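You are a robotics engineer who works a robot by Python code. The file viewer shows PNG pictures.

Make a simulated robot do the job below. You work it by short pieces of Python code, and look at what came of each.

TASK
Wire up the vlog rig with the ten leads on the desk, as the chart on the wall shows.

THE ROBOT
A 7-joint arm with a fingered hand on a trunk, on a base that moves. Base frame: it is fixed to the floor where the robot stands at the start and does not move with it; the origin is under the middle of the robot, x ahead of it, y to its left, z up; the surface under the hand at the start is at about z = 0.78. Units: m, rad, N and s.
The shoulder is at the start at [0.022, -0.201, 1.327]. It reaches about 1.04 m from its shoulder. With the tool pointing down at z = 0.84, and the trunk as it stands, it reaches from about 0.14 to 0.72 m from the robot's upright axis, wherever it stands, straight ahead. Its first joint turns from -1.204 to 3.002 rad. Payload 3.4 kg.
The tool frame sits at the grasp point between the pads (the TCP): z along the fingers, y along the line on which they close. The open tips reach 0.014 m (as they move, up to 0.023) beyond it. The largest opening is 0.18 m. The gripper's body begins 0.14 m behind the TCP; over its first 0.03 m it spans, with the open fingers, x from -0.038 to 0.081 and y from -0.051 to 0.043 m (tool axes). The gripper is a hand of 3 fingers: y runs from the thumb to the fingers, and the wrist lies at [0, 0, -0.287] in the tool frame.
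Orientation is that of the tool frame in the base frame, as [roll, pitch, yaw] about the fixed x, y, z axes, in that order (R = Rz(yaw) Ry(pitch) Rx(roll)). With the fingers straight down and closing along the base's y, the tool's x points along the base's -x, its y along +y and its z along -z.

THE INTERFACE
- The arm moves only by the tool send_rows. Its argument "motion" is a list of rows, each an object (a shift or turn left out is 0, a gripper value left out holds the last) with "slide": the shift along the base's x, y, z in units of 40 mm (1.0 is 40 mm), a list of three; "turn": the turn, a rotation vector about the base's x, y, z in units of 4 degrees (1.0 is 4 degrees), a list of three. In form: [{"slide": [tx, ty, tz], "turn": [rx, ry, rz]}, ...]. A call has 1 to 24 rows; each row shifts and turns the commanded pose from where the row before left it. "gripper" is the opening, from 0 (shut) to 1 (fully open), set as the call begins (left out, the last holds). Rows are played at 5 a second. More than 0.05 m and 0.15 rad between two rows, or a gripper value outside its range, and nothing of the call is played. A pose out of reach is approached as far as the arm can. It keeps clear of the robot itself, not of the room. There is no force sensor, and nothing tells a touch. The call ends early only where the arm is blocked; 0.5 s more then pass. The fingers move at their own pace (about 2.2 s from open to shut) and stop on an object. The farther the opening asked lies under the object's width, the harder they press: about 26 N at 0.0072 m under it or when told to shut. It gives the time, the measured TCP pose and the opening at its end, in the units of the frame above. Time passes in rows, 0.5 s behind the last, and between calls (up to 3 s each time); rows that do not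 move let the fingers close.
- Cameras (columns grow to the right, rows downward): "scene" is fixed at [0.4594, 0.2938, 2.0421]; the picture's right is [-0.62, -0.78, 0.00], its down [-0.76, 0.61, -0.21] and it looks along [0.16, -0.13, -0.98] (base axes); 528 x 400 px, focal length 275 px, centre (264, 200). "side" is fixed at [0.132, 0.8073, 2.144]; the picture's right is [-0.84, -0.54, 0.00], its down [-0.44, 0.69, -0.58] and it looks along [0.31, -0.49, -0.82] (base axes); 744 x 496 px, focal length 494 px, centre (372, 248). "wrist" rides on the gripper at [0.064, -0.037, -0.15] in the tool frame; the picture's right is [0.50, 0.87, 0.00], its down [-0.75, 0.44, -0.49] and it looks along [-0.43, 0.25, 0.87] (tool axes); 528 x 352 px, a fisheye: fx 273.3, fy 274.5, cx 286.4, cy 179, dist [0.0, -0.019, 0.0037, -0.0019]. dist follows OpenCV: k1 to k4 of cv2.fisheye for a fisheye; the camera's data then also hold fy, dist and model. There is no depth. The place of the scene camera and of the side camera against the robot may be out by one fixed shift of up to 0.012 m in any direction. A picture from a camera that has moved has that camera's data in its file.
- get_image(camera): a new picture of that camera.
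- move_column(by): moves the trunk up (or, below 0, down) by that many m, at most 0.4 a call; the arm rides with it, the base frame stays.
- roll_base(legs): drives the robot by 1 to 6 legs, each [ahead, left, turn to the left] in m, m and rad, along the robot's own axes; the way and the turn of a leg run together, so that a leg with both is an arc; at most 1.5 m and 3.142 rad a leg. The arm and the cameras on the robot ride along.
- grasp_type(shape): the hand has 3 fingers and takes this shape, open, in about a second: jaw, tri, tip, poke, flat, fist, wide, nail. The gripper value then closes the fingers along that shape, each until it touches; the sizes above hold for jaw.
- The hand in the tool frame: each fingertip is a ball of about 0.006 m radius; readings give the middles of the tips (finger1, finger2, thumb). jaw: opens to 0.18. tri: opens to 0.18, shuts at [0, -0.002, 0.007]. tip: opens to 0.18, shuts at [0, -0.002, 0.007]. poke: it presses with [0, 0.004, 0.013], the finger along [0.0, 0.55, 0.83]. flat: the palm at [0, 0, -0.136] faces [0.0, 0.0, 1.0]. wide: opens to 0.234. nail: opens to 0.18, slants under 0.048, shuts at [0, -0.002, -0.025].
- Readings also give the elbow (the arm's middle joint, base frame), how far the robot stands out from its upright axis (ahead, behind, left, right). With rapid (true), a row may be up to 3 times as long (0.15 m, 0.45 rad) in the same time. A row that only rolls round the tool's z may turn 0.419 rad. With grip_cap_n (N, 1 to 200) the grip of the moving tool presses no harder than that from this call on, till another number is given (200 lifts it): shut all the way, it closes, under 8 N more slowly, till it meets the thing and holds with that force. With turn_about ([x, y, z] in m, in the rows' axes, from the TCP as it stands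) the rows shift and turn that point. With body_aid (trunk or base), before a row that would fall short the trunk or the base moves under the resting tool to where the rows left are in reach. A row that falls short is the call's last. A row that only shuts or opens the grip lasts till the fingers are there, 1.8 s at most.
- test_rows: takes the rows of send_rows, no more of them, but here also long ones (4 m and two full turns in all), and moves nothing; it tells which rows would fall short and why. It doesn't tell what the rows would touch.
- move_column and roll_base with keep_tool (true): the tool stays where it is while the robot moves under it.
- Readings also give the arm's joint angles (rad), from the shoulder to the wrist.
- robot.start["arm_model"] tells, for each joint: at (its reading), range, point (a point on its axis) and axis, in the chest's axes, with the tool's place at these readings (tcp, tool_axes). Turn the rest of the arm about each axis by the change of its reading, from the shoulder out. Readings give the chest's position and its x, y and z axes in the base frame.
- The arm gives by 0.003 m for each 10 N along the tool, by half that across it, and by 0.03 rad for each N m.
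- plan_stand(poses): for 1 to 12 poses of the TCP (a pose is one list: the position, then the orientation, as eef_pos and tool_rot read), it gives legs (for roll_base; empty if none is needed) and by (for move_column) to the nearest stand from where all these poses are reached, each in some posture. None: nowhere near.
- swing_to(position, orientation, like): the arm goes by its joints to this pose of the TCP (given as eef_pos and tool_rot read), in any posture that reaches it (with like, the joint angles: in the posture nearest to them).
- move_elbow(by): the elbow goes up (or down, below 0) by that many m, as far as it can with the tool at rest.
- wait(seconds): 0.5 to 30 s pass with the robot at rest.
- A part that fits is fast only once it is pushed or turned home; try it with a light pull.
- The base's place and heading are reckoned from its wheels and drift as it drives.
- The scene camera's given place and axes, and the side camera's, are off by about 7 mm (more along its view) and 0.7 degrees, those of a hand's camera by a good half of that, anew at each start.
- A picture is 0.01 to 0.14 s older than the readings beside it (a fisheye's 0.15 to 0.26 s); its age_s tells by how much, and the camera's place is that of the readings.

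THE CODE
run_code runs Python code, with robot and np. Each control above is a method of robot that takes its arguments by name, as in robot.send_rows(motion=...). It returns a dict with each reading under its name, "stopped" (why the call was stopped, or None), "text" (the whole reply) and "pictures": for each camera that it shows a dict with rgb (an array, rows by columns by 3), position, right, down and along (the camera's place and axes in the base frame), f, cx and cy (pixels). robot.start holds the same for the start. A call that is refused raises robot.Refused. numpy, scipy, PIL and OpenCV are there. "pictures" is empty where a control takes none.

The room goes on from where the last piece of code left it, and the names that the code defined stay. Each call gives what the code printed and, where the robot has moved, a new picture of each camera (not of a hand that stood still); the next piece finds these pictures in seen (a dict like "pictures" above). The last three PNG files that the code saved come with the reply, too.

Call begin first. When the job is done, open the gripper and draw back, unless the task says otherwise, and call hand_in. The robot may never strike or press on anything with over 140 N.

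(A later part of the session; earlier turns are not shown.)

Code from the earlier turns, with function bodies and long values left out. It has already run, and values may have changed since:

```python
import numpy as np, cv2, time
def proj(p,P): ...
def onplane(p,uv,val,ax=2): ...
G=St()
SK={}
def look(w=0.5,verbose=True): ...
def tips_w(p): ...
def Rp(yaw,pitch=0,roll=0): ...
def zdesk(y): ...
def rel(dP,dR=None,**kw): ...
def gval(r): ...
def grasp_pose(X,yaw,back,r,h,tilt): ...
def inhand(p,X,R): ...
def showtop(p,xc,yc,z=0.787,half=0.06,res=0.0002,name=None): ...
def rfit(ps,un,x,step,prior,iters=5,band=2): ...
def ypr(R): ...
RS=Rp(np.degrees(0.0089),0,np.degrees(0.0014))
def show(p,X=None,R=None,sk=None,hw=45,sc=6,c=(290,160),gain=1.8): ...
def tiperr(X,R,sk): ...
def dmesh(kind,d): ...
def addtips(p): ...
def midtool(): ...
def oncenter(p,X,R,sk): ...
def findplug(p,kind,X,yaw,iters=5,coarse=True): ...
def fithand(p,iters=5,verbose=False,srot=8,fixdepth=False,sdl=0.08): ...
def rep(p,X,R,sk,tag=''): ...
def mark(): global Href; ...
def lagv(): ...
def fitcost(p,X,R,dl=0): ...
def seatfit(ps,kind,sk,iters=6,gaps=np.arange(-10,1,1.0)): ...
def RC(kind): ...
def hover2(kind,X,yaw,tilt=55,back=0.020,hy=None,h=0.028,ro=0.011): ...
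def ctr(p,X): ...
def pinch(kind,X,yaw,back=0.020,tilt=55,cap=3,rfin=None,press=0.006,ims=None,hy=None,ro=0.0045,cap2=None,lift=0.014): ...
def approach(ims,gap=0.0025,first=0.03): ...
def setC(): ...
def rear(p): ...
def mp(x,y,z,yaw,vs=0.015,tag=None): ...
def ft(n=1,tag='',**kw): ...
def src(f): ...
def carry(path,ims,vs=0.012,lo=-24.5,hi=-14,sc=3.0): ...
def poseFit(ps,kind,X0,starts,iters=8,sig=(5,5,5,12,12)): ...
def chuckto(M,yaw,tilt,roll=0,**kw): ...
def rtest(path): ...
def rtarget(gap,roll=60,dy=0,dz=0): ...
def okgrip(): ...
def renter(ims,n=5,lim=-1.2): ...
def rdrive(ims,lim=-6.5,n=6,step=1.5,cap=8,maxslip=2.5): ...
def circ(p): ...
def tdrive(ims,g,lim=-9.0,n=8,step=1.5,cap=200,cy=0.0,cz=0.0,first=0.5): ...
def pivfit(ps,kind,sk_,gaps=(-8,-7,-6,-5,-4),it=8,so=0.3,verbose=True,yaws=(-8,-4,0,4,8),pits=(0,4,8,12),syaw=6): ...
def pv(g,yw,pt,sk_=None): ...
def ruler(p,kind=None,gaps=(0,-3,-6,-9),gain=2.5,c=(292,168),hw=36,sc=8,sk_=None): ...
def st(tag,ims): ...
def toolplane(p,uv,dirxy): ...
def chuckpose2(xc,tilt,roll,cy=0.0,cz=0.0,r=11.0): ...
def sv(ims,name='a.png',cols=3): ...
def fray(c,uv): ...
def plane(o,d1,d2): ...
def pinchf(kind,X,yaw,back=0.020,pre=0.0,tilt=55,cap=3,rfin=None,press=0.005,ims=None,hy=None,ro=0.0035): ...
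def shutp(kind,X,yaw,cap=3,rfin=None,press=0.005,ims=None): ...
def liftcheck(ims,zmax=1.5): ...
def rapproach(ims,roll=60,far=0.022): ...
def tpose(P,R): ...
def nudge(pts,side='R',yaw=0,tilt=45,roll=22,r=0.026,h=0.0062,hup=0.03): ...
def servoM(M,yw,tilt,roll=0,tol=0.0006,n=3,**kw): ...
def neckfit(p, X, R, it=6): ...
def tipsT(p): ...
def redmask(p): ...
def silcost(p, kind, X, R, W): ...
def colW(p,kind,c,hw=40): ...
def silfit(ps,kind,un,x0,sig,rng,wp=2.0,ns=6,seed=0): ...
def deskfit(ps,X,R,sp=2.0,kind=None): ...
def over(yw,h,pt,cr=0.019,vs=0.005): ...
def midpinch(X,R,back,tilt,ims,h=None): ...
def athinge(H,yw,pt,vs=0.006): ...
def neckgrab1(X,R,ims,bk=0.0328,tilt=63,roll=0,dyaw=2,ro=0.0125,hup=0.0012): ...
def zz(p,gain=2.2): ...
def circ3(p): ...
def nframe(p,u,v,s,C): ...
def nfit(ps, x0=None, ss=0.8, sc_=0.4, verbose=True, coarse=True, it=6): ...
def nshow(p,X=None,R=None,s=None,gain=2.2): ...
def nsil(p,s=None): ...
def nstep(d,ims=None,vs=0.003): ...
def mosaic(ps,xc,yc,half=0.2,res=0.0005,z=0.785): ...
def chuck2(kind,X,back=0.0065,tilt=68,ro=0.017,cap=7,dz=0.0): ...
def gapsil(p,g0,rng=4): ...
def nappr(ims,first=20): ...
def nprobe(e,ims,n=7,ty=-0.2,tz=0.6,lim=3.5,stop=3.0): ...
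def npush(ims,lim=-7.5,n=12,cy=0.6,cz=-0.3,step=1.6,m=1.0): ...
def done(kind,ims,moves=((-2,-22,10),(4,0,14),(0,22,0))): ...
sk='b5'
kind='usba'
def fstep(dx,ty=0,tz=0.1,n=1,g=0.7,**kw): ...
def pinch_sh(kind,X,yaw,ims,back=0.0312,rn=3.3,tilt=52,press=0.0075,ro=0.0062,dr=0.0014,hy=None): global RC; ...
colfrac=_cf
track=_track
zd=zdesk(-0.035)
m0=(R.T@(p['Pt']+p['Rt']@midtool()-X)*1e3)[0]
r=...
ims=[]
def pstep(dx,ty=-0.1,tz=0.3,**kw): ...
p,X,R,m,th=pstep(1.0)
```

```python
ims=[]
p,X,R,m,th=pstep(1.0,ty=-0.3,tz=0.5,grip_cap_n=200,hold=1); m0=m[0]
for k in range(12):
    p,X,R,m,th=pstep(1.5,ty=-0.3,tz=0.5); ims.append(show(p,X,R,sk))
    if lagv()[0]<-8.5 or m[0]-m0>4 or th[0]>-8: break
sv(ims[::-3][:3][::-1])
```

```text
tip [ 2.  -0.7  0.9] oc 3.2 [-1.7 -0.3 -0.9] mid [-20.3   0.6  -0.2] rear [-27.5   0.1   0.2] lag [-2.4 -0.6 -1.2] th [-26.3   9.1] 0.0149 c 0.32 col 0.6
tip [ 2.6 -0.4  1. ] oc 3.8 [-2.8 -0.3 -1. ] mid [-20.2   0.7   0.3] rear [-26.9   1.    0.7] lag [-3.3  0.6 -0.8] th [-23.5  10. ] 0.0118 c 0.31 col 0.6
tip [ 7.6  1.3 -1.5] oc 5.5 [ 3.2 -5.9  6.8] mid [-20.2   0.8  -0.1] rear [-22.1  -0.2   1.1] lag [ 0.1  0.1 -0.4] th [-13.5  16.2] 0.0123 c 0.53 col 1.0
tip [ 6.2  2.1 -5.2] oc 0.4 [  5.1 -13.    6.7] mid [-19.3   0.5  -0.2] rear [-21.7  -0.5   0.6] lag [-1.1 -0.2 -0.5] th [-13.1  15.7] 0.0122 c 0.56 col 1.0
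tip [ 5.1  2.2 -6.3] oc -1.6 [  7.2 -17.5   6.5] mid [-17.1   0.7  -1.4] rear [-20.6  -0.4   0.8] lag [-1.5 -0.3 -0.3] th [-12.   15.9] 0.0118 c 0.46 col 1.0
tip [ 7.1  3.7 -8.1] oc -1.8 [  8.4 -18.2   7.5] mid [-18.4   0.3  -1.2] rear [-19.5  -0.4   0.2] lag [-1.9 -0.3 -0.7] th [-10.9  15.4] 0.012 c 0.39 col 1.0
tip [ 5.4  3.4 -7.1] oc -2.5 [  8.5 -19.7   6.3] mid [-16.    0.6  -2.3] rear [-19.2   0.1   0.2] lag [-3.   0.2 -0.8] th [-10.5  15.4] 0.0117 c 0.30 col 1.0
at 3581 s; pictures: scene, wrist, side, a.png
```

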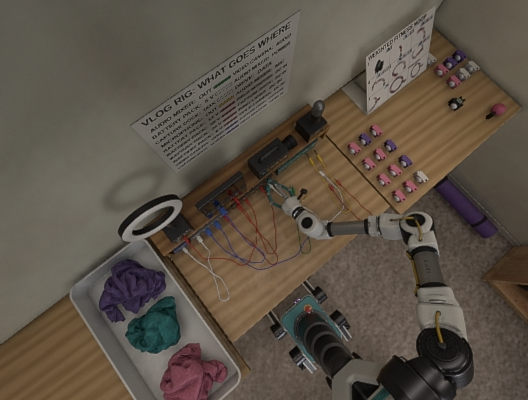

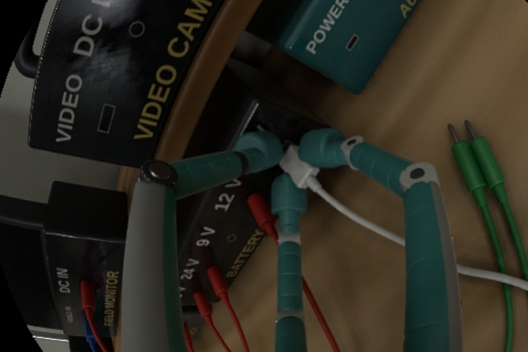

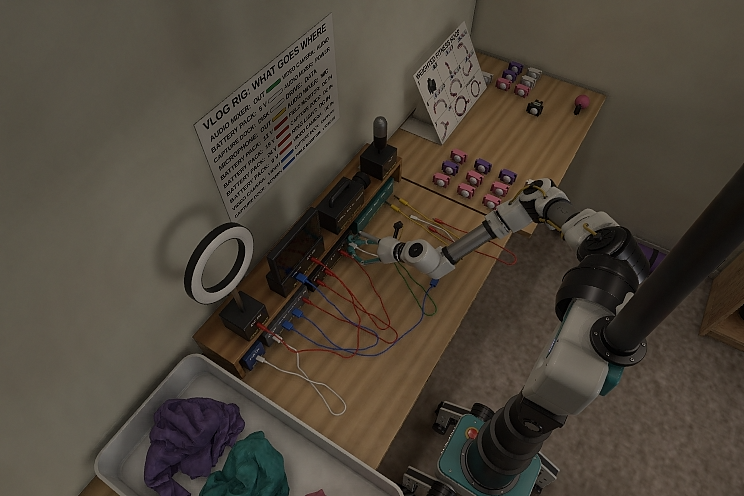

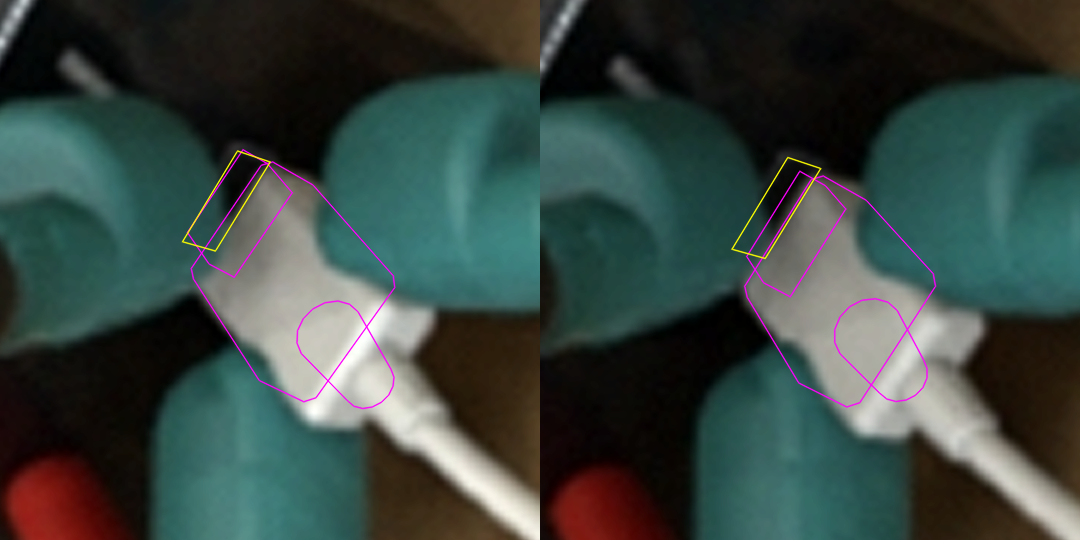

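```python
x,(m_,X,R)=seatfit([p],'usba',sk,10,gaps=[-8,-6,-5,-4,-3]); print(np.round(R.T@(p['Pt']+p['Rt']@midtool()-X)*1e3,1)); G.H=inhand(p,X,R)
sv([show(p,X,R,sk),show(p,None,None,None,hw=30,sc=9,c=(285,150),gain=3.5)])
```

```text
b5 body front (gap,y,z) [-6.41 -0.04  0.37] ypr [0.5 1.4 1.7] dl 0.12 cost 0.24
[-12.3   0.8  -0.9]
at 3581 s; pictures: a.png
```

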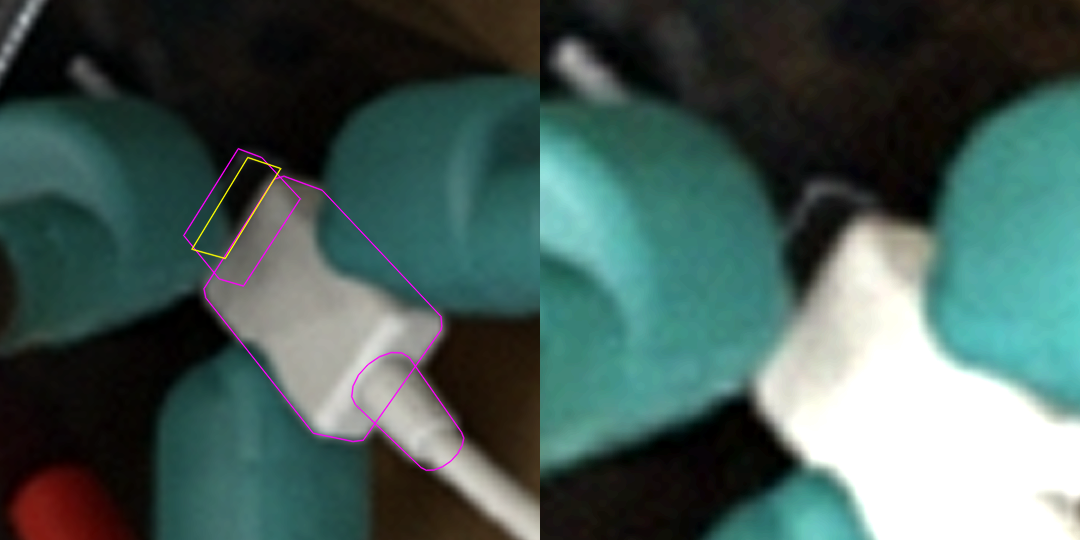

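```python
ims=[]
def sstep(d,g0,**kw):
    rel(RS@np.array(d)*1e-3,vs=0.003,**kw); p=look(0.5,False)
    x,(m_,X,R)=seatfit([p],G.kind,sk,6,gaps=[g0-1,g0,g0+1.5,g0+3]); t=(tips_w(p)-SK[sk])@RS*1e3
    print('    lag',np.round(lagv(),1),np.round(t,1).tolist(),G.r['width'],'col %.1f'%colfrac(p,X,R)); return p,x,X,R,t
p,x,X,R,t=sstep([-1.0,0,0],-6.4,gripper=0,grip_cap_n=200,hold=1); ims.append(show(p,X,R,sk))
if t[:2,2].mean()<2.8 and G.r['width']>0.008:
  for k in range(5):
    p,x,X,R,t=sstep([2.0,np.clip(x[3]*0.15,-0.6,0.6),np.clip(x[4]*0.15,-0.6,0.6)],x[0]); ims.append(show(p,X,R,sk))
    if lagv()[0]<-8 or t[:,0].max()>-7.5 or G.r['width']<0.008: break
sv(ims[-6:])
```

```text
b5 body front (gap,y,z) [-3.72 -0.1  -0.11] ypr [ 8.6 -2.6  4.4] dl -0.03 cost 0.15
    lag [-0.1  1.4 -0.1] [[-12.6, -1.7, 18.5], [-13.4, 5.2, 19.9], [-39.0, 3.0, -10.9]] 0.0001 col 0.0
at 3583 s; pictures: scene, wrist, side, a.png
```

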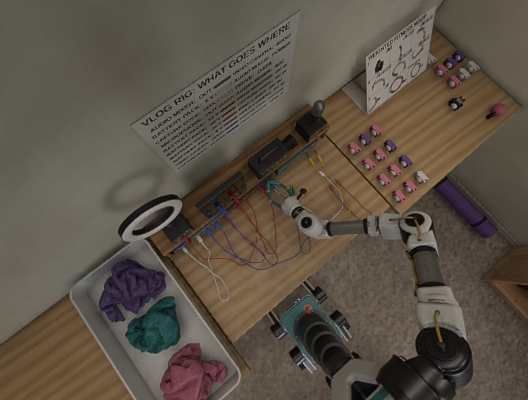

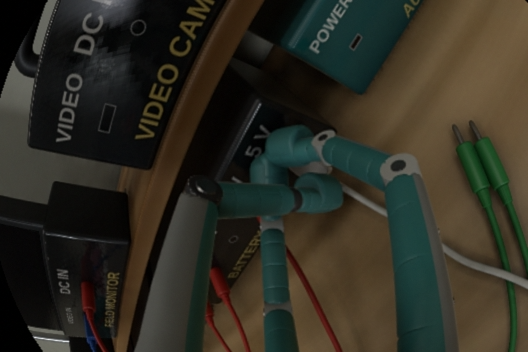

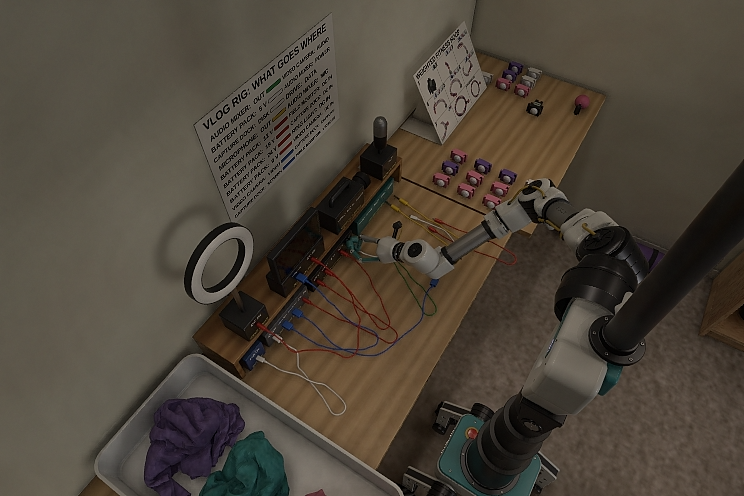

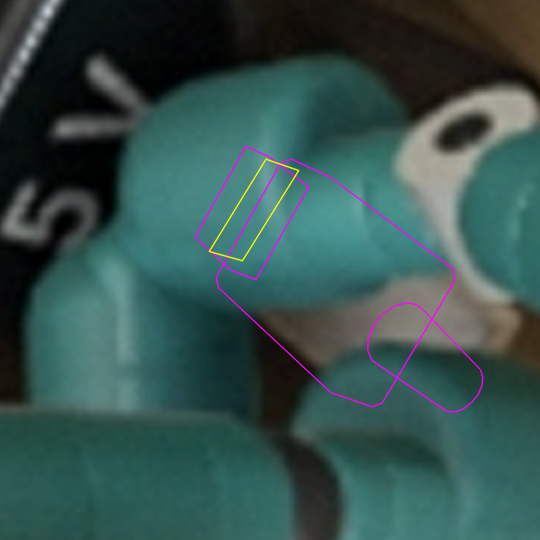

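```python
rel(RS@np.array([-6,0,4])*1e-3,vs=0.005,gripper=gval(0.026),grip_cap_n=200,hold=4); p=look(0.5,False); print(tipsT(p))
P,Rr=grasp_pose(np.array([0.655,0.015,0.787]),10,0.02,RC(kind),0.045,52)
rel(P-p['Pt'],Rr@p['Rt'].T,vs=0.012,gripper=gval(0.034),grip_cap_n=200); p=look(0.5,False); print(tipsT(p))
sv(showtop(p,0.645,0.005,half=0.07,res=0.0002))
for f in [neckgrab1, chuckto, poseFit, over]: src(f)
```

```text
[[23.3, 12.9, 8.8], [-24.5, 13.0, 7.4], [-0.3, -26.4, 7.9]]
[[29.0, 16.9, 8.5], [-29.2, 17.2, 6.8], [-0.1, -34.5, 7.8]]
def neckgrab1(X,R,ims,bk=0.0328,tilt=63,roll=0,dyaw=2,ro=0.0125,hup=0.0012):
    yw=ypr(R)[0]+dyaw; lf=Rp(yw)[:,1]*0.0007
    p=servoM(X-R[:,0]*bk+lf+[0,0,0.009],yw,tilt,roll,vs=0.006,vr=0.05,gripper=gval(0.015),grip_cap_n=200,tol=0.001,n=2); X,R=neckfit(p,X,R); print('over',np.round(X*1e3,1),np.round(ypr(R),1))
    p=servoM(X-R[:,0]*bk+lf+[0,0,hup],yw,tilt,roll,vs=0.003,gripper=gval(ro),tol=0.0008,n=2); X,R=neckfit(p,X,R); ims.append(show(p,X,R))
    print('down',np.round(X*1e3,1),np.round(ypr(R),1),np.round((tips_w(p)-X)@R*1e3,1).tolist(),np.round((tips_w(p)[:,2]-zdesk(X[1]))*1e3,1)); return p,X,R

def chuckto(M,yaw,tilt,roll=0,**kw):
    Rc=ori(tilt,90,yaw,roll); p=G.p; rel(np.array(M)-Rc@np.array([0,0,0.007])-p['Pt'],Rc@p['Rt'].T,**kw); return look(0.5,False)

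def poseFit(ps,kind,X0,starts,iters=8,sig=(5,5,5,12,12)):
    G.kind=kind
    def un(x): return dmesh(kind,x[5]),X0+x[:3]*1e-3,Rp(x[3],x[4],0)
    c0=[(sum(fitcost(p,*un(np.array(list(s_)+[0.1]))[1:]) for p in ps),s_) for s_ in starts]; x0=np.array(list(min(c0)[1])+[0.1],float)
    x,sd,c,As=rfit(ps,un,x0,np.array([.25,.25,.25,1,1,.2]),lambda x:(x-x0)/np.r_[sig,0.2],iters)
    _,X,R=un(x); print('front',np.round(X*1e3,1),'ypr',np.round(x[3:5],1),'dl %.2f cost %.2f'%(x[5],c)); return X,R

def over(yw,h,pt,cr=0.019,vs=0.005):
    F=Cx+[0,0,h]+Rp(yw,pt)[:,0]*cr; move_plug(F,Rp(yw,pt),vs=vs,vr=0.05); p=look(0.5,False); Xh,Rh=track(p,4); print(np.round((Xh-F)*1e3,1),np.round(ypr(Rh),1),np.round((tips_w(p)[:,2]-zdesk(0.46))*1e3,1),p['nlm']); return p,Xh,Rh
at 3589 s; pictures: scene, wrist, side, a.png
```

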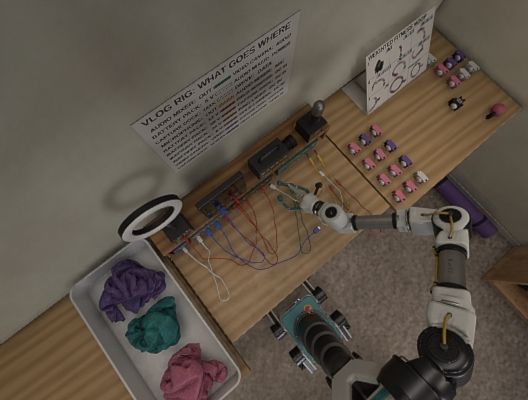

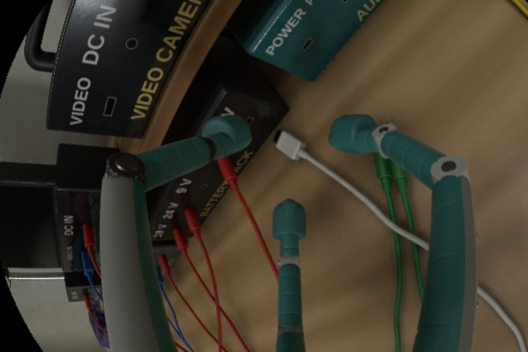

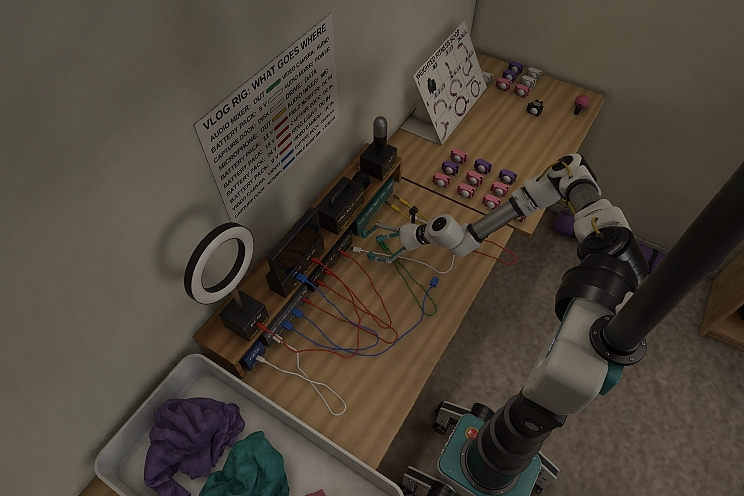

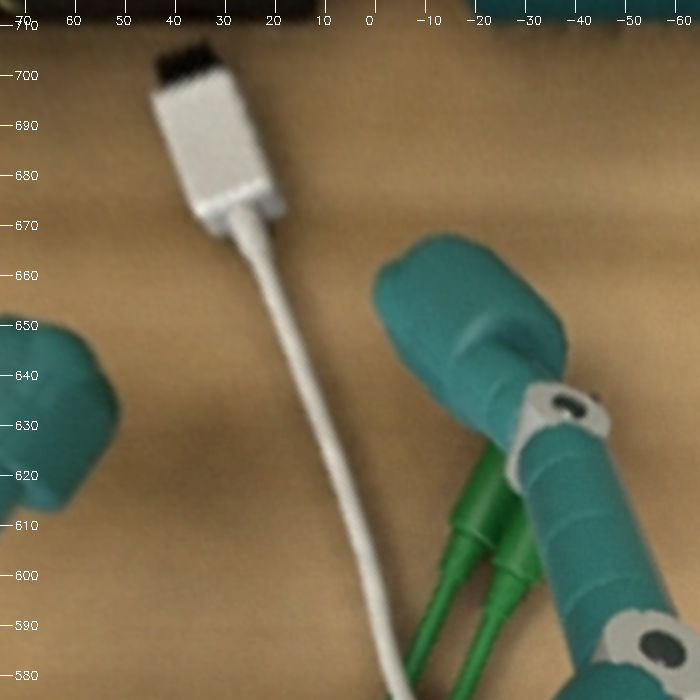

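```python
ims=[]
rel([-0.012,-0.035,0.0],vs=0.012); p=look(0.5,False)
g1=findplug(p,'aux',np.array([0.631,-0.031,0.7865]),-24,7,False); g2=findplug(p,'aux',np.array([0.624,-0.040,0.7865]),-25,7,False); print(g1,g2)
for yw_ in (42,52):
    P,Rr=grasp_pose(np.array([0.60,-0.05,0.79]),yw_,0.02,RC(kind),0.015,62); print(yw_,tpose(P,Rr))
X,yaw=hover2(kind,np.array([0.698,0.036]),20,tilt=50,h=0.03)
X,R=pinch(kind,X,yaw,back=0.0205,tilt=50,rfin=RC(kind)-0.0012,cap=3,press=0.0065,lift=0,ims=ims); print(tipsT(G.p))
rel([-0.002,0,0.008],vs=0.004); G.ft=[[],[],[]]; G.tz=1.3; G.ty=0.6; G.sz=1.0; p=look(0.5,False); X,R=track(p,5); rep(p,X,R,sk,'lifted'); print(colfrac(p,X,R)); ims.append(show(p,X,R)); sv(ims)
```

```text
(array([ 0.6301, -0.0306,  0.7858]), np.float64(-24.957136366800878)) (array([ 0.6232, -0.0392,  0.7857]), np.float64(-24.933539460030875))
42 every row is in reach
52 every row is in reach
found [697.7  37.  785.3] 21.2 cost 0.22 nlm 18
down [[-22.5, -15.8, 4.1], [-22.4, 18.2, 4.3], [-4.0, 1.3, 26.6]]
shut 0.018 [[-20.9, -13.3, 1.4], [-22.3, 12.5, 2.0], [-10.6, -0.6, 15.1]] [1.43 1.03 0.  ] 1.8 lag [-0.6 -1.   0.1]
[[12.7, 4.0, 7.3], [-13.1, 5.0, 5.3], [-0.3, -12.8, 6.2]]
lifted tip [ -9.33   1.84 -24.38] ypr [22.3 -3.2 -1.7] mid [-20.2   0.8   0.3] dl 0.04 cost 0.38 nlm 10 t 3608
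0.9583333333333334
at 3608 s; pictures: scene, wrist, side, a.png
```

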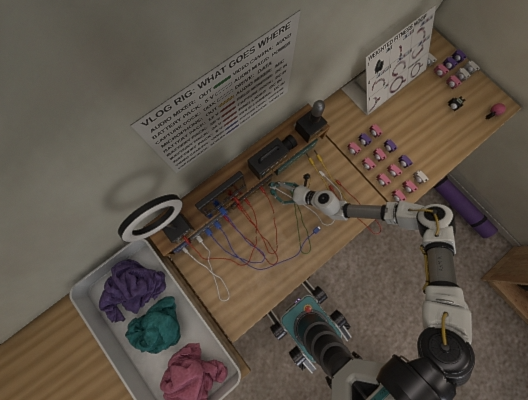

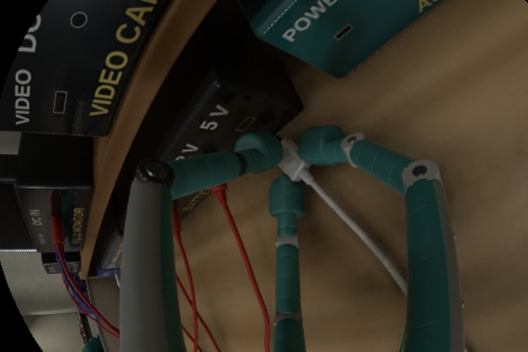

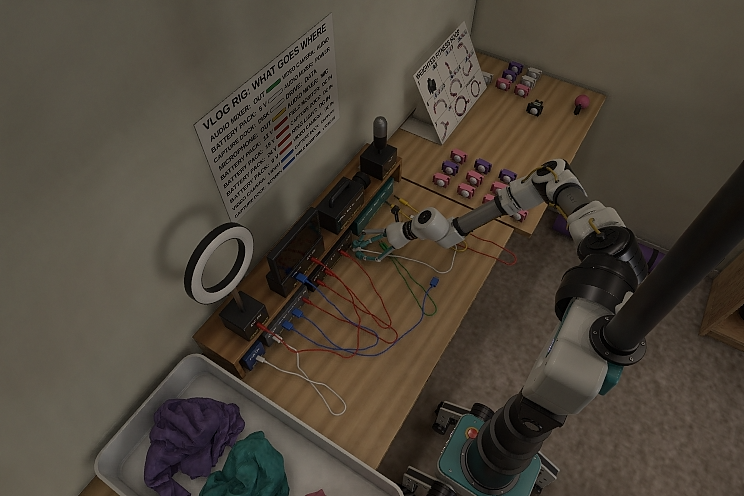

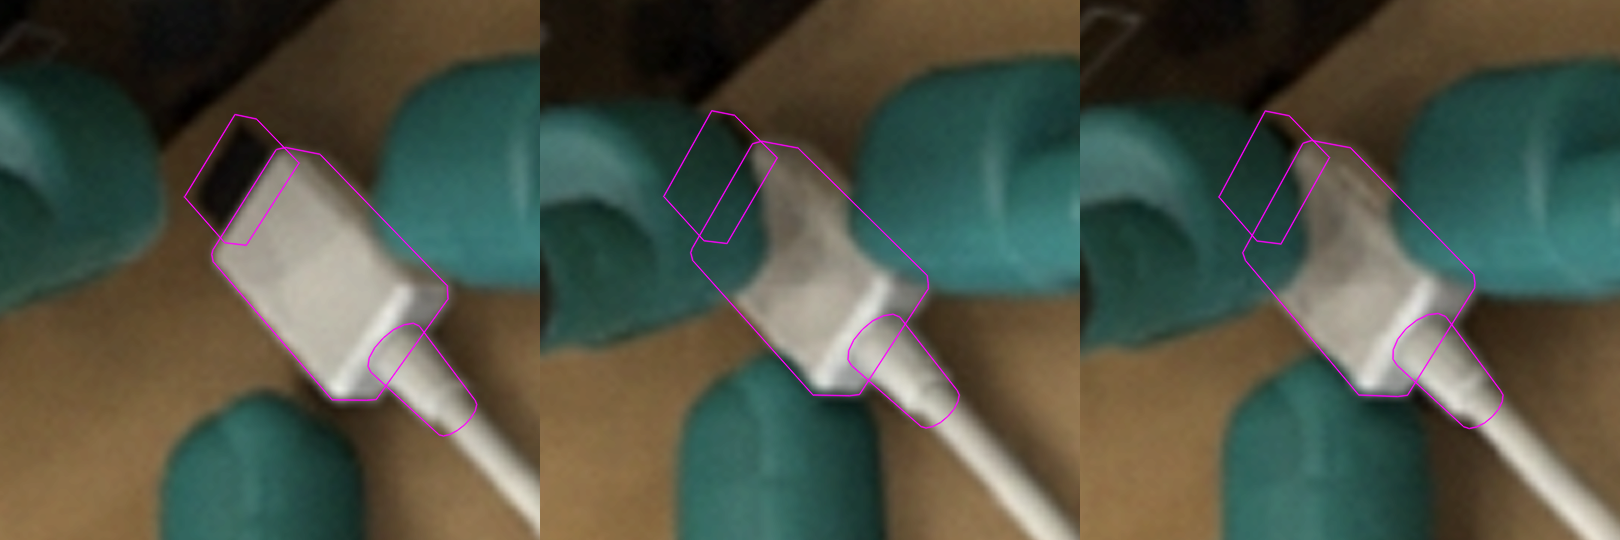

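```python
ims=[]
Q=g2[0]-Rp(g2[1])[:,0]*0.0155; TH=42; F=Q+Rp(TH)[:,0]*0.0185; print(F)
r=carry([(0.675,0.022,0.806,24),(0.640,-0.010,0.812,32),(0.598,-0.050,0.810,40),(0.575,-0.068,0.806,42),(F[0],F[1],0.802,TH)],ims,vs=0.012,lo=-26.5)
if r is not None:
    p,X,R=r; ims=ims[-2:]+[showtop(p,0.58,-0.05,z=0.786,half=0.09,res=0.09/270)]
sv(ims)
```

```text
[ 0.6229 -0.0203  0.7857]
at [676.  22. 806.] [24.  0.  1.] mid [-20.7   0.6   0.7] c 0.34 n 14
        [[13.0, 5.2, 7.4], [-14.0, 4.9, 6.9], [-0.3, -12.8, 6.2]] 0.0178
at [640.  -9. 813.] [32.1  0.4  0.7] mid [-21.3   0.4   1.3] c 0.38 n 19
        [[13.0, 5.2, 7.4], [-14.0, 4.9, 6.9], [-0.3, -12.8, 6.2]] 0.0178
at [599. -50. 812.] [39.6  0.4  1.8] mid [-21.3   0.6   1. ] c 0.37 n 19
        [[13.0, 5.2, 7.4], [-14.0, 4.9, 6.9], [-0.3, -12.8, 6.2]] 0.0178
at [574. -67. 804.] [43.  -0.5  0.5] mid [-21.1   0.6   0.9] c 0.40 n 13
        [[13.0, 5.2, 7.4], [-14.0, 4.9, 6.9], [-0.3, -12.8, 6.2]] 0.0178
at [624. -20. 800.] [41.8 -0.6  1.1] mid [-21.5   0.4   1.5] c 0.46 n 16
        [[13.0, 5.2, 7.4], [-14.0, 4.9, 6.9], [-0.3, -12.8, 6.2]] 0.0178
at 3618 s; pictures: scene, wrist, side, a.png
```

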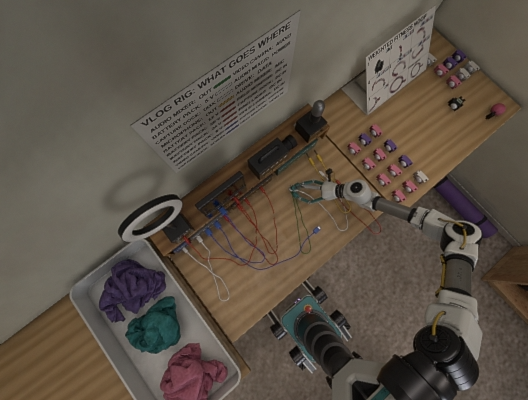

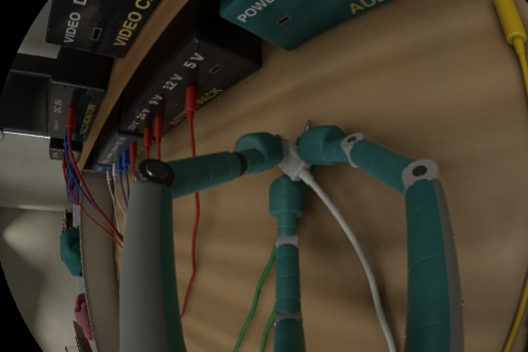

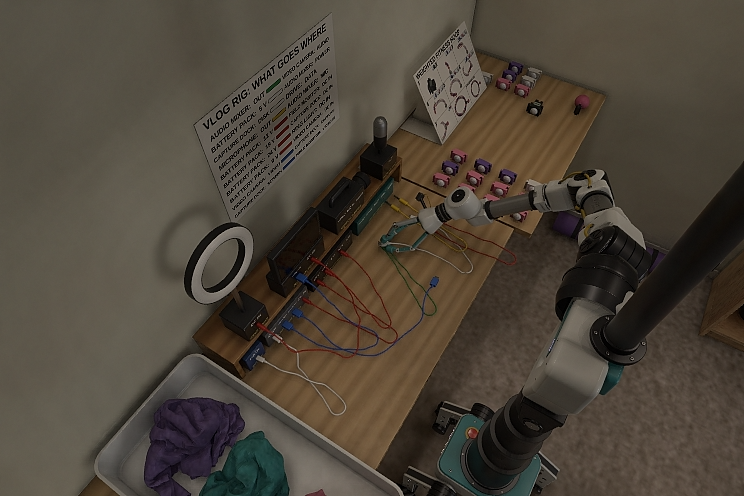

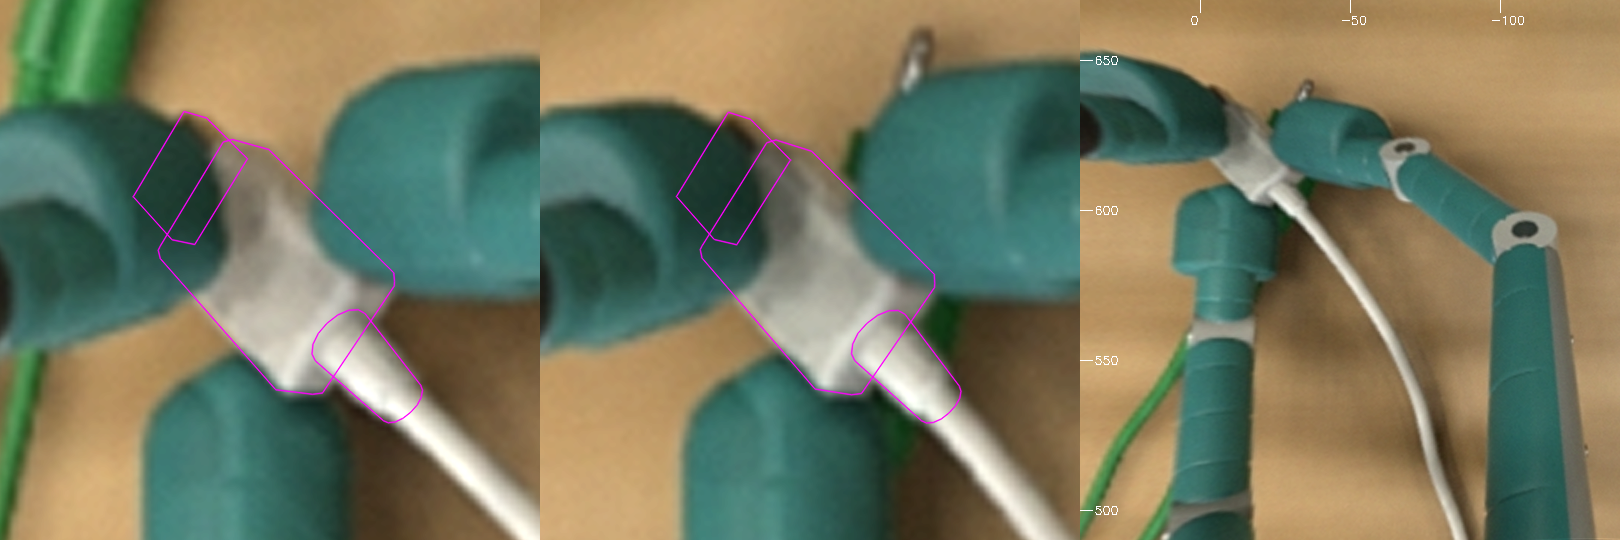

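```python
ims=[]; TH=28; Q=g2[0]-Rp(g2[1])[:,0]*0.016; F=Q+Rp(TH)[:,0]*0.0192; print(F)
r=carry([(F[0]+0.010,F[1]+0.016,0.803,TH+2),(F[0],F[1],0.801,TH)],ims,vs=0.008,lo=-26.5)
p,X,R=r; ims=[showtop(p,0.58,-0.05,z=0.786,half=0.09,res=0.09/270)]
p,X,R=mp(F[0],F[1],zd+0.0165,TH,vs=0.003); print(np.round((tips_w(p)[:,2]-zd)*1e3,1))
p,X,R=mp(F[0],F[1],zd+0.0146,TH,vs=0.002); print(np.round((tips_w(p)[:,2]-zd)*1e3,1)); ims.append(show(p,X,R)); sv(ims)
```

```text
[ 0.6256 -0.0234  0.7857]
at [636.  -9. 803.] [29.5 -0.1 -2.8] mid [-20.7   0.5   0.8] c 0.36 n 24
        [[13.0, 5.2, 7.4], [-14.0, 4.9, 6.9], [-0.3, -12.8, 6.2]] 0.0178
at [627. -24. 801.] [28.2  0.1 -0.6] mid [-21.    0.5   1. ] c 0.40 n 21
        [[13.0, 5.2, 7.4], [-14.0, 4.9, 6.9], [-0.3, -12.8, 6.2]] 0.0178
at [625. -23. 798.] [28.1  0.1 -1.7] mid [-20.7   0.5   1.1] c 0.40 n 21
[17.8 18.3 32.9]
at [626. -23. 796.] [27.9 -0.5  1.1] mid [-20.9   0.5   1.2] c 0.47 n 18
[15.6 17.  31.2]
at 3625 s; pictures: scene, wrist, side, a.png
```

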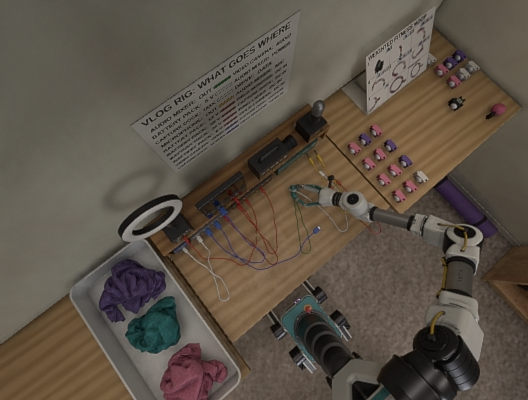

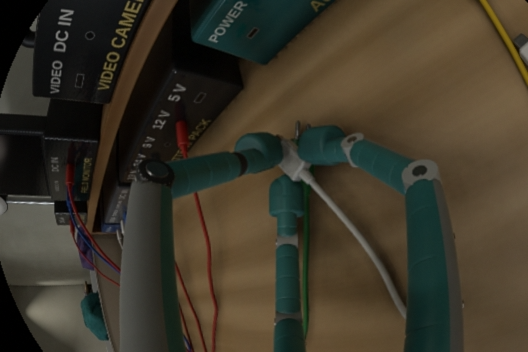

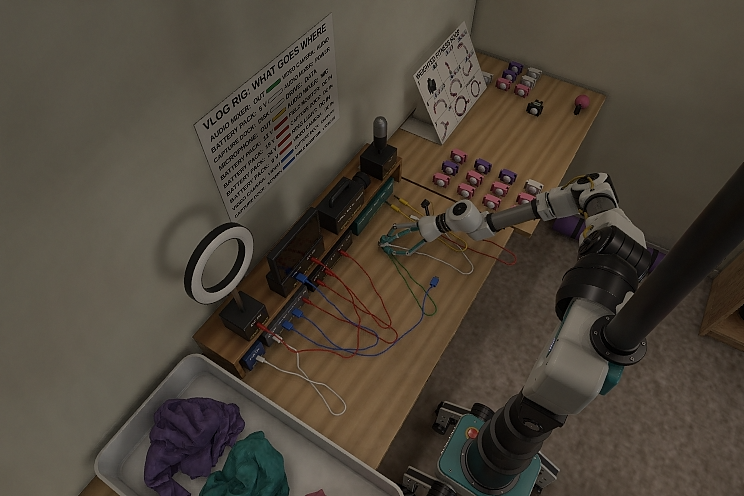

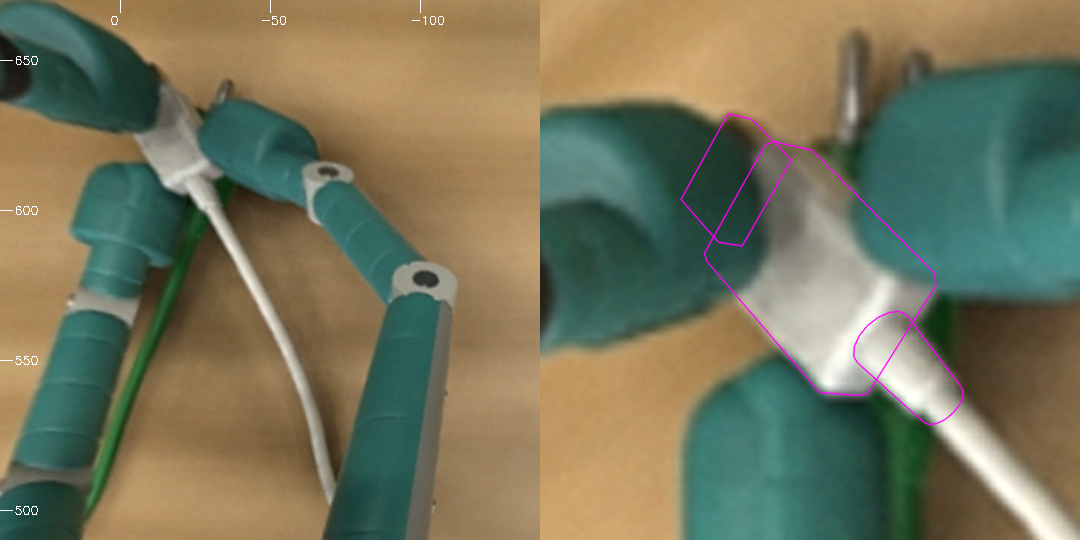

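```python
ims=[]
rel([0,0,-0.0008],vs=0.002); rel([0,0,0],gripper=gval(RC(kind)+0.0035),grip_cap_n=2,hold=6); p=look(0.5,False); ims.append(show(p))
rel([-0.004,-0.002,0.014],vs=0.005,gripper=gval(RC(kind)+0.009),grip_cap_n=200); ps=[look(0.5,False)]
for d in ([-0.008,0.018,0.004],[-0.012,-0.03,0.0]): rel(d,vs=0.012); ps.append(look(0.5,False))
def poseFit6(ps,kind,X0,starts,iters=8):
    G.kind=kind
    def un(x): return dmesh(kind,x[5]),X0+x[:3]*1e-3,Rp(x[3],x[4],x[6])
    c0=[(sum(fitcost(p,*un(np.array(list(s_)+[0.1,0]))[1:]) for p in ps),s_) for s_ in starts]; x0=np.array(list(min(c0)[1])+[0.1,0],float)
    x,sd,c,As=rfit(ps,un,x0,np.array([.25,.25,.25,1,1,.2,1.5]),lambda x:(x-x0)/np.r_[5,5,5,12,12,0.2,10],iters)
    _,X,R=un(x); print('front',np.round(X*1e3,1),'h %.1f'%((X[2]-zdesk(X[1]))*1e3),'ypr',np.round(x[[3,4,6]],1),'dl %.2f cost %.2f'%(x[5],c)); return X,R
X0=np.array([F[0],F[1],zd+0.014])
X,R=poseFit6(ps,kind,X0,[(a,b,0,yw,pt) for a in(-3,0,3) for b in(-6,-3,0,3) for yw in(18,23,28) for pt in(0,7)])
print('neck h',(X[2]-R[2,0]*0.033-zd)*1e3)
ims+=[show(q,X,R,c=ctr(q,X-R[:,0]*0.015)) for q in ps]; ims.append(showtop(ps[-1],0.61,-0.03,z=0.792,half=0.054,res=0.0002)); sv(ims)
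```

```text
front [628.  -22.7 793.7] h 12.5 ypr [26.1 -0.2  0.9] dl 0.28 cost 0.23
neck h 12.643307693810613
at 3633 s; pictures: scene, wrist, side, a.png
```

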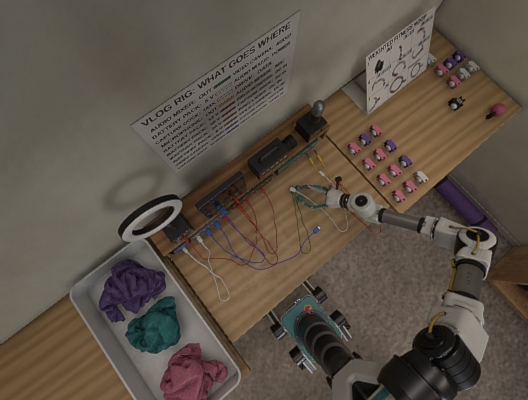

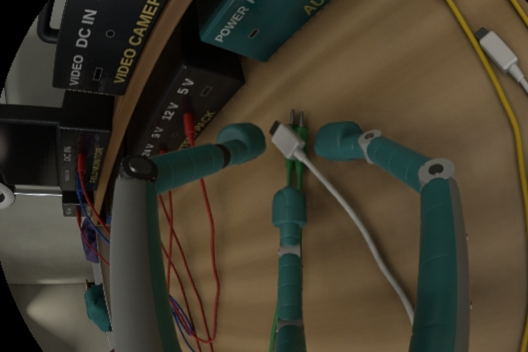

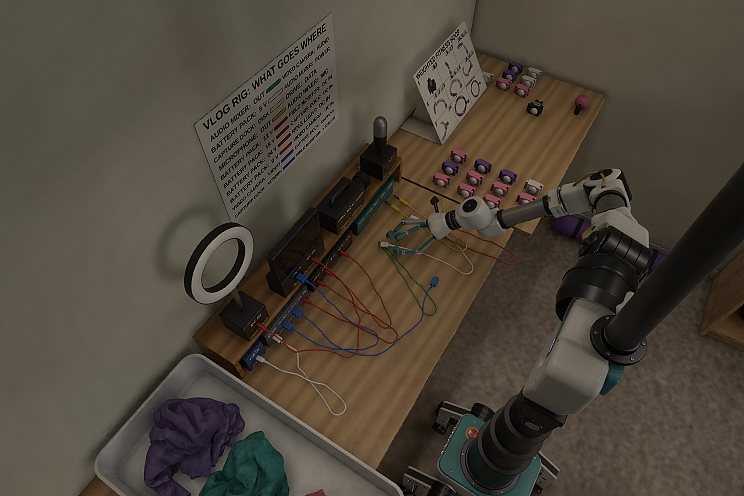

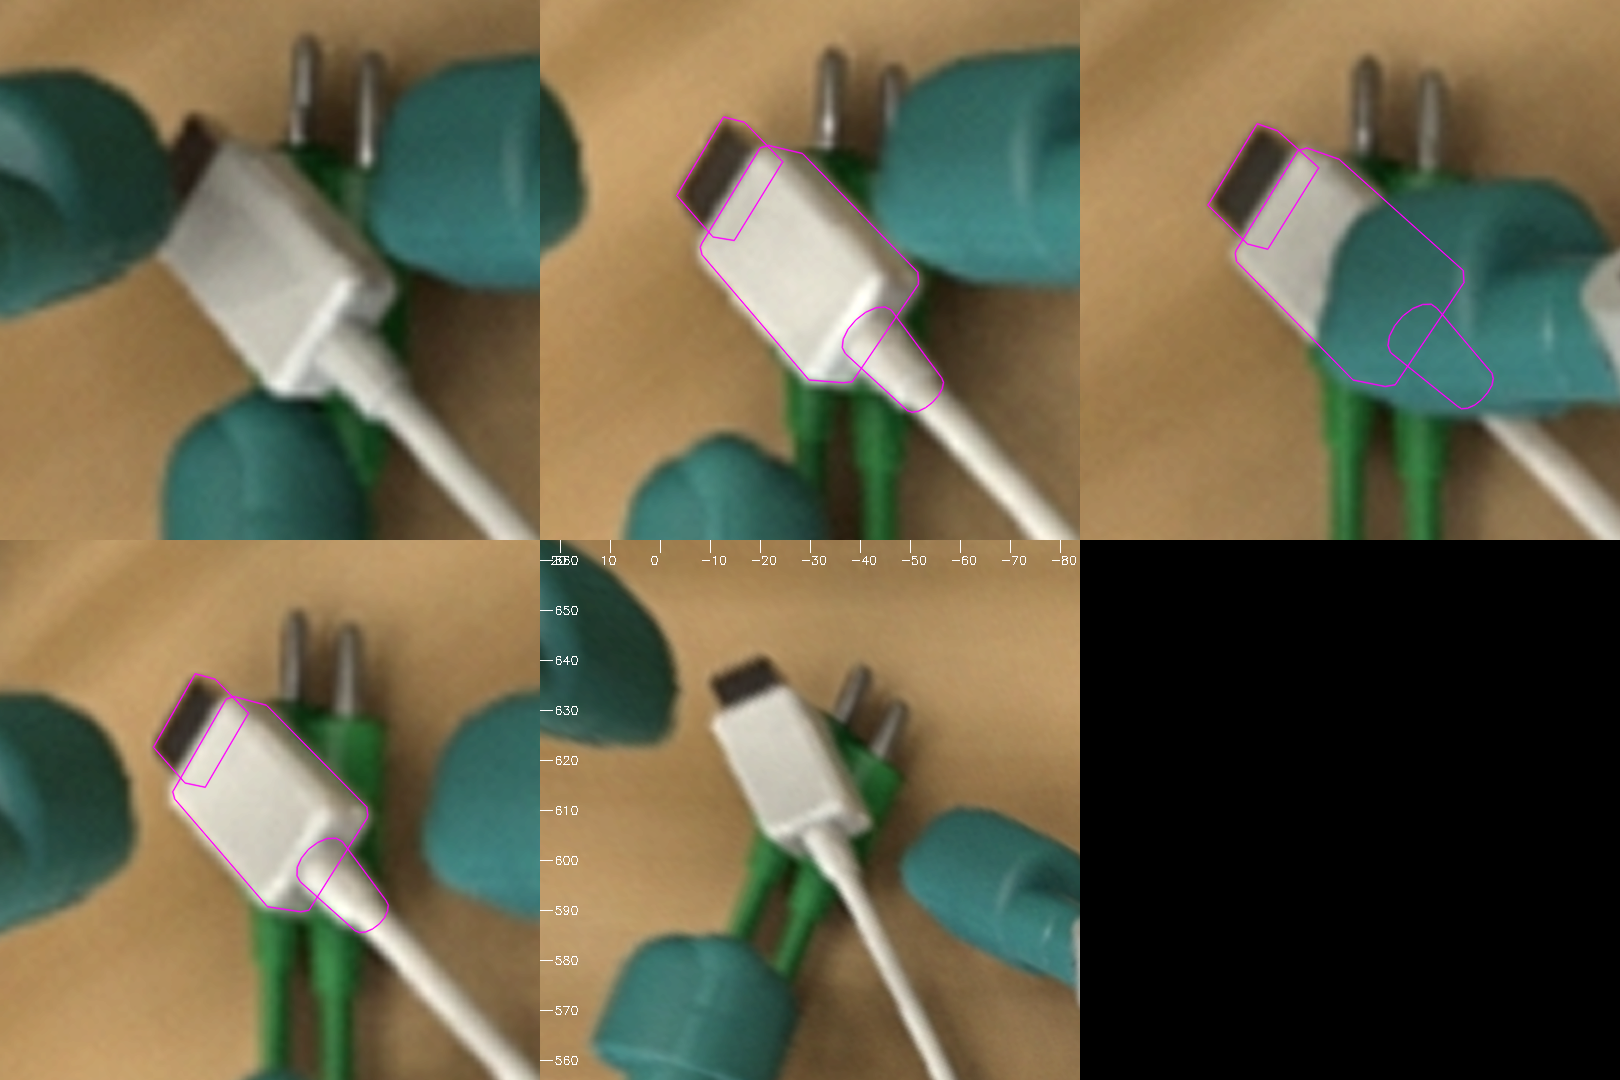

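```python
ims=[]; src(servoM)
p=G.p; X=onplane(p,proj(p,X),zd+0.0136)[0]; R=Rp(26.1,0); X,R=neckfit(p,X,R); print(np.round(X*1e3,1),np.round(ypr(R),1))
bk=0.0345; yw=ypr(R)[0]+2; lf=Rp(yw)[:,1]*(-0.0005)
p=servoM(X-R[:,0]*bk+lf+[0,0,0.012],yw,62,8,vs=0.006,vr=0.05,gripper=gval(0.014),grip_cap_n=200,tol=0.001,n=2); X,R=neckfit(p,X,R); print('over',np.round(X*1e3,1),np.round(ypr(R),1)); ims.append(show(p,X,R))
p=servoM(X-R[:,0]*bk+lf+[0,0,0.004],yw,62,8,vs=0.003,gripper=gval(0.0118),tol=0.0008,n=2); X,R=neckfit(p,X,R); ims.append(show(p,X,R))
print('down',np.round(X*1e3,1),np.round(ypr(R),1),np.round((tips_w(p)-X)@R*1e3,1).tolist(),np.round((tips_w(p)[:,2]-zd)*1e3,1)); sv(ims)
```

```text
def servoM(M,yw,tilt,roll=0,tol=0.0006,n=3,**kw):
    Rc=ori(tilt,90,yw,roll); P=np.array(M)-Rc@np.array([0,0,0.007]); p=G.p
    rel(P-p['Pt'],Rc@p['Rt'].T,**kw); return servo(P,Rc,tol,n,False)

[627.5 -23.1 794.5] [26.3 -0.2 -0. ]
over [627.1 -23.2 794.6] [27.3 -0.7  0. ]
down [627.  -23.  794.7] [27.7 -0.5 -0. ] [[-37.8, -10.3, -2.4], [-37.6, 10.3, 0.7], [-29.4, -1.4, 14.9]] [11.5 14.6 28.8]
at 3641 s; pictures: scene, wrist, side, a.png
```

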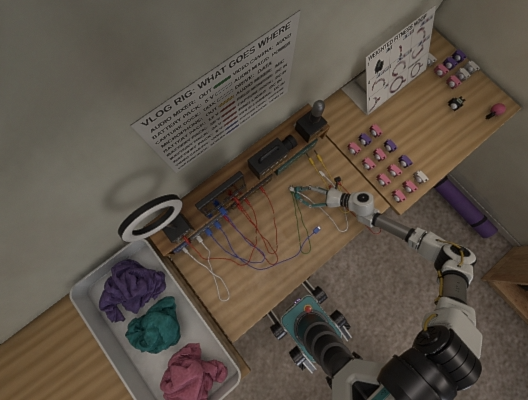

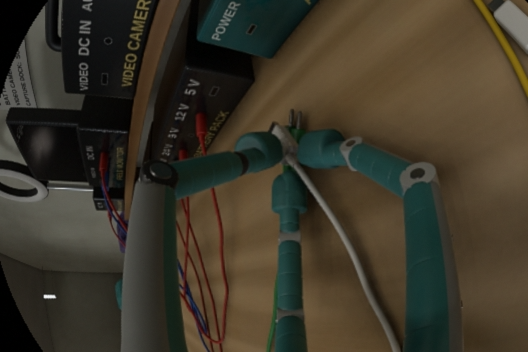

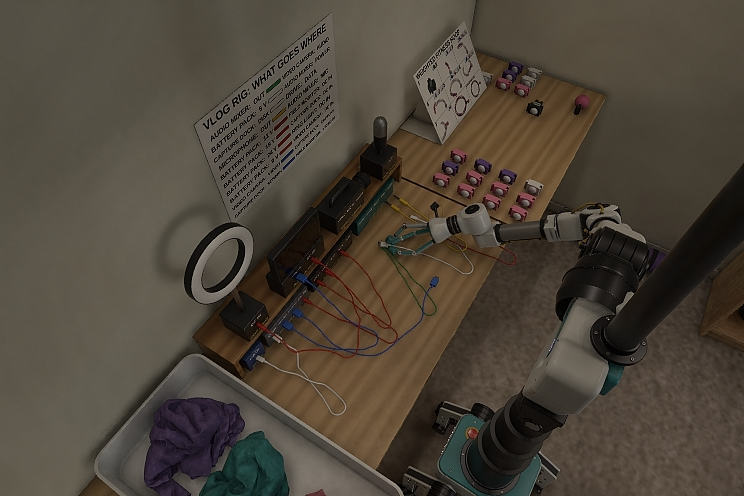

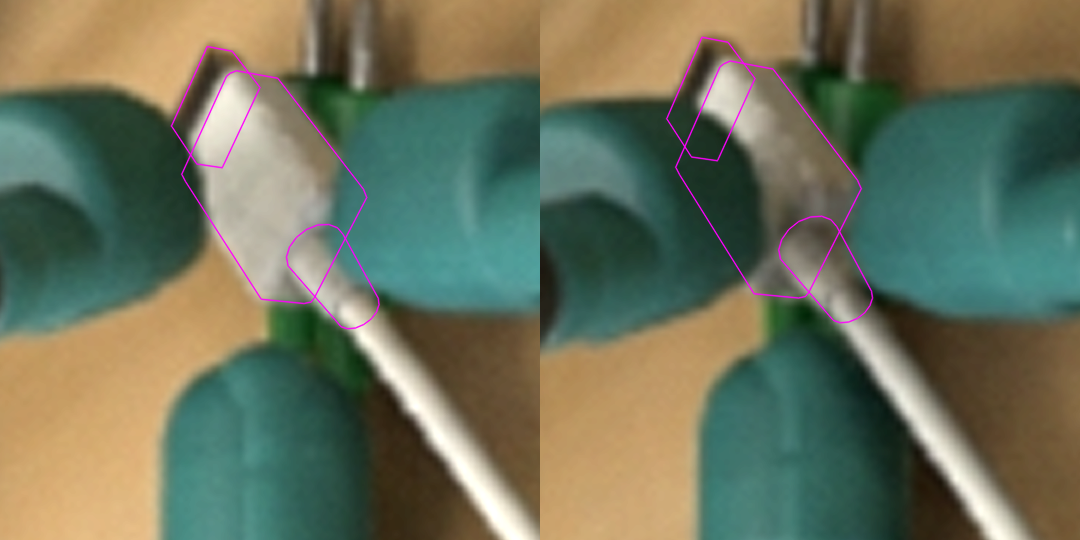

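```python
ims=[]; mark()
for k in range(3):
    rel(Rp(yw)[:,0]*0.0004+[0,0,-0.0018],vs=0.002); p=look(0.5,False); X,R=neckfit(p,X,R); ims.append(show(p,X,R))
    t=(tips_w(p)-X)@R*1e3; print(np.round(X*1e3,1),np.round(ypr(R),1),np.round(t,1).tolist(),'cen',np.round(t.mean(0),1),'lag',np.round(lagv(),1),tipsT(p))
sv(ims)
```

```text
[627.1 -23.  794.6] [27.1 -0.3  0. ] [[-37.1, -10.6, -3.8], [-37.1, 10.0, -0.7], [-28.7, -1.6, 13.5]] cen [-34.3  -0.7   3. ] lag [0.3 0.2 0.1] [[11.2, 6.2, 6.9], [-9.7, 5.9, 7.2], [0.0, -11.8, 7.1]]
[627.4 -22.8 794.5] [27.3 -0.9  0. ] [[-36.1, -8.7, -5.3], [-37.0, 10.7, -3.7], [-28.9, -0.9, 10.6]] cen [-34.    0.4   0.5] lag [-0.   0.7 -0.7] [[9.8, 4.7, 7.2], [-9.7, 5.9, 7.2], [-0.0, -11.8, 7.1]]
[627.7 -22.9 794.7] [26.2 -0.2  0. ] [[-35.6, -9.2, -6.1], [-36.9, 9.7, -4.1], [-28.3, -1.8, 10.2]] cen [-33.6  -0.5  -0. ] lag [0.4 0.3 0.4] [[9.3, 5.1, 7.5], [-9.7, 5.9, 7.2], [-0.0, -11.8, 7.1]]
at 3645 s; pictures: scene, wrist, side, a.png
```

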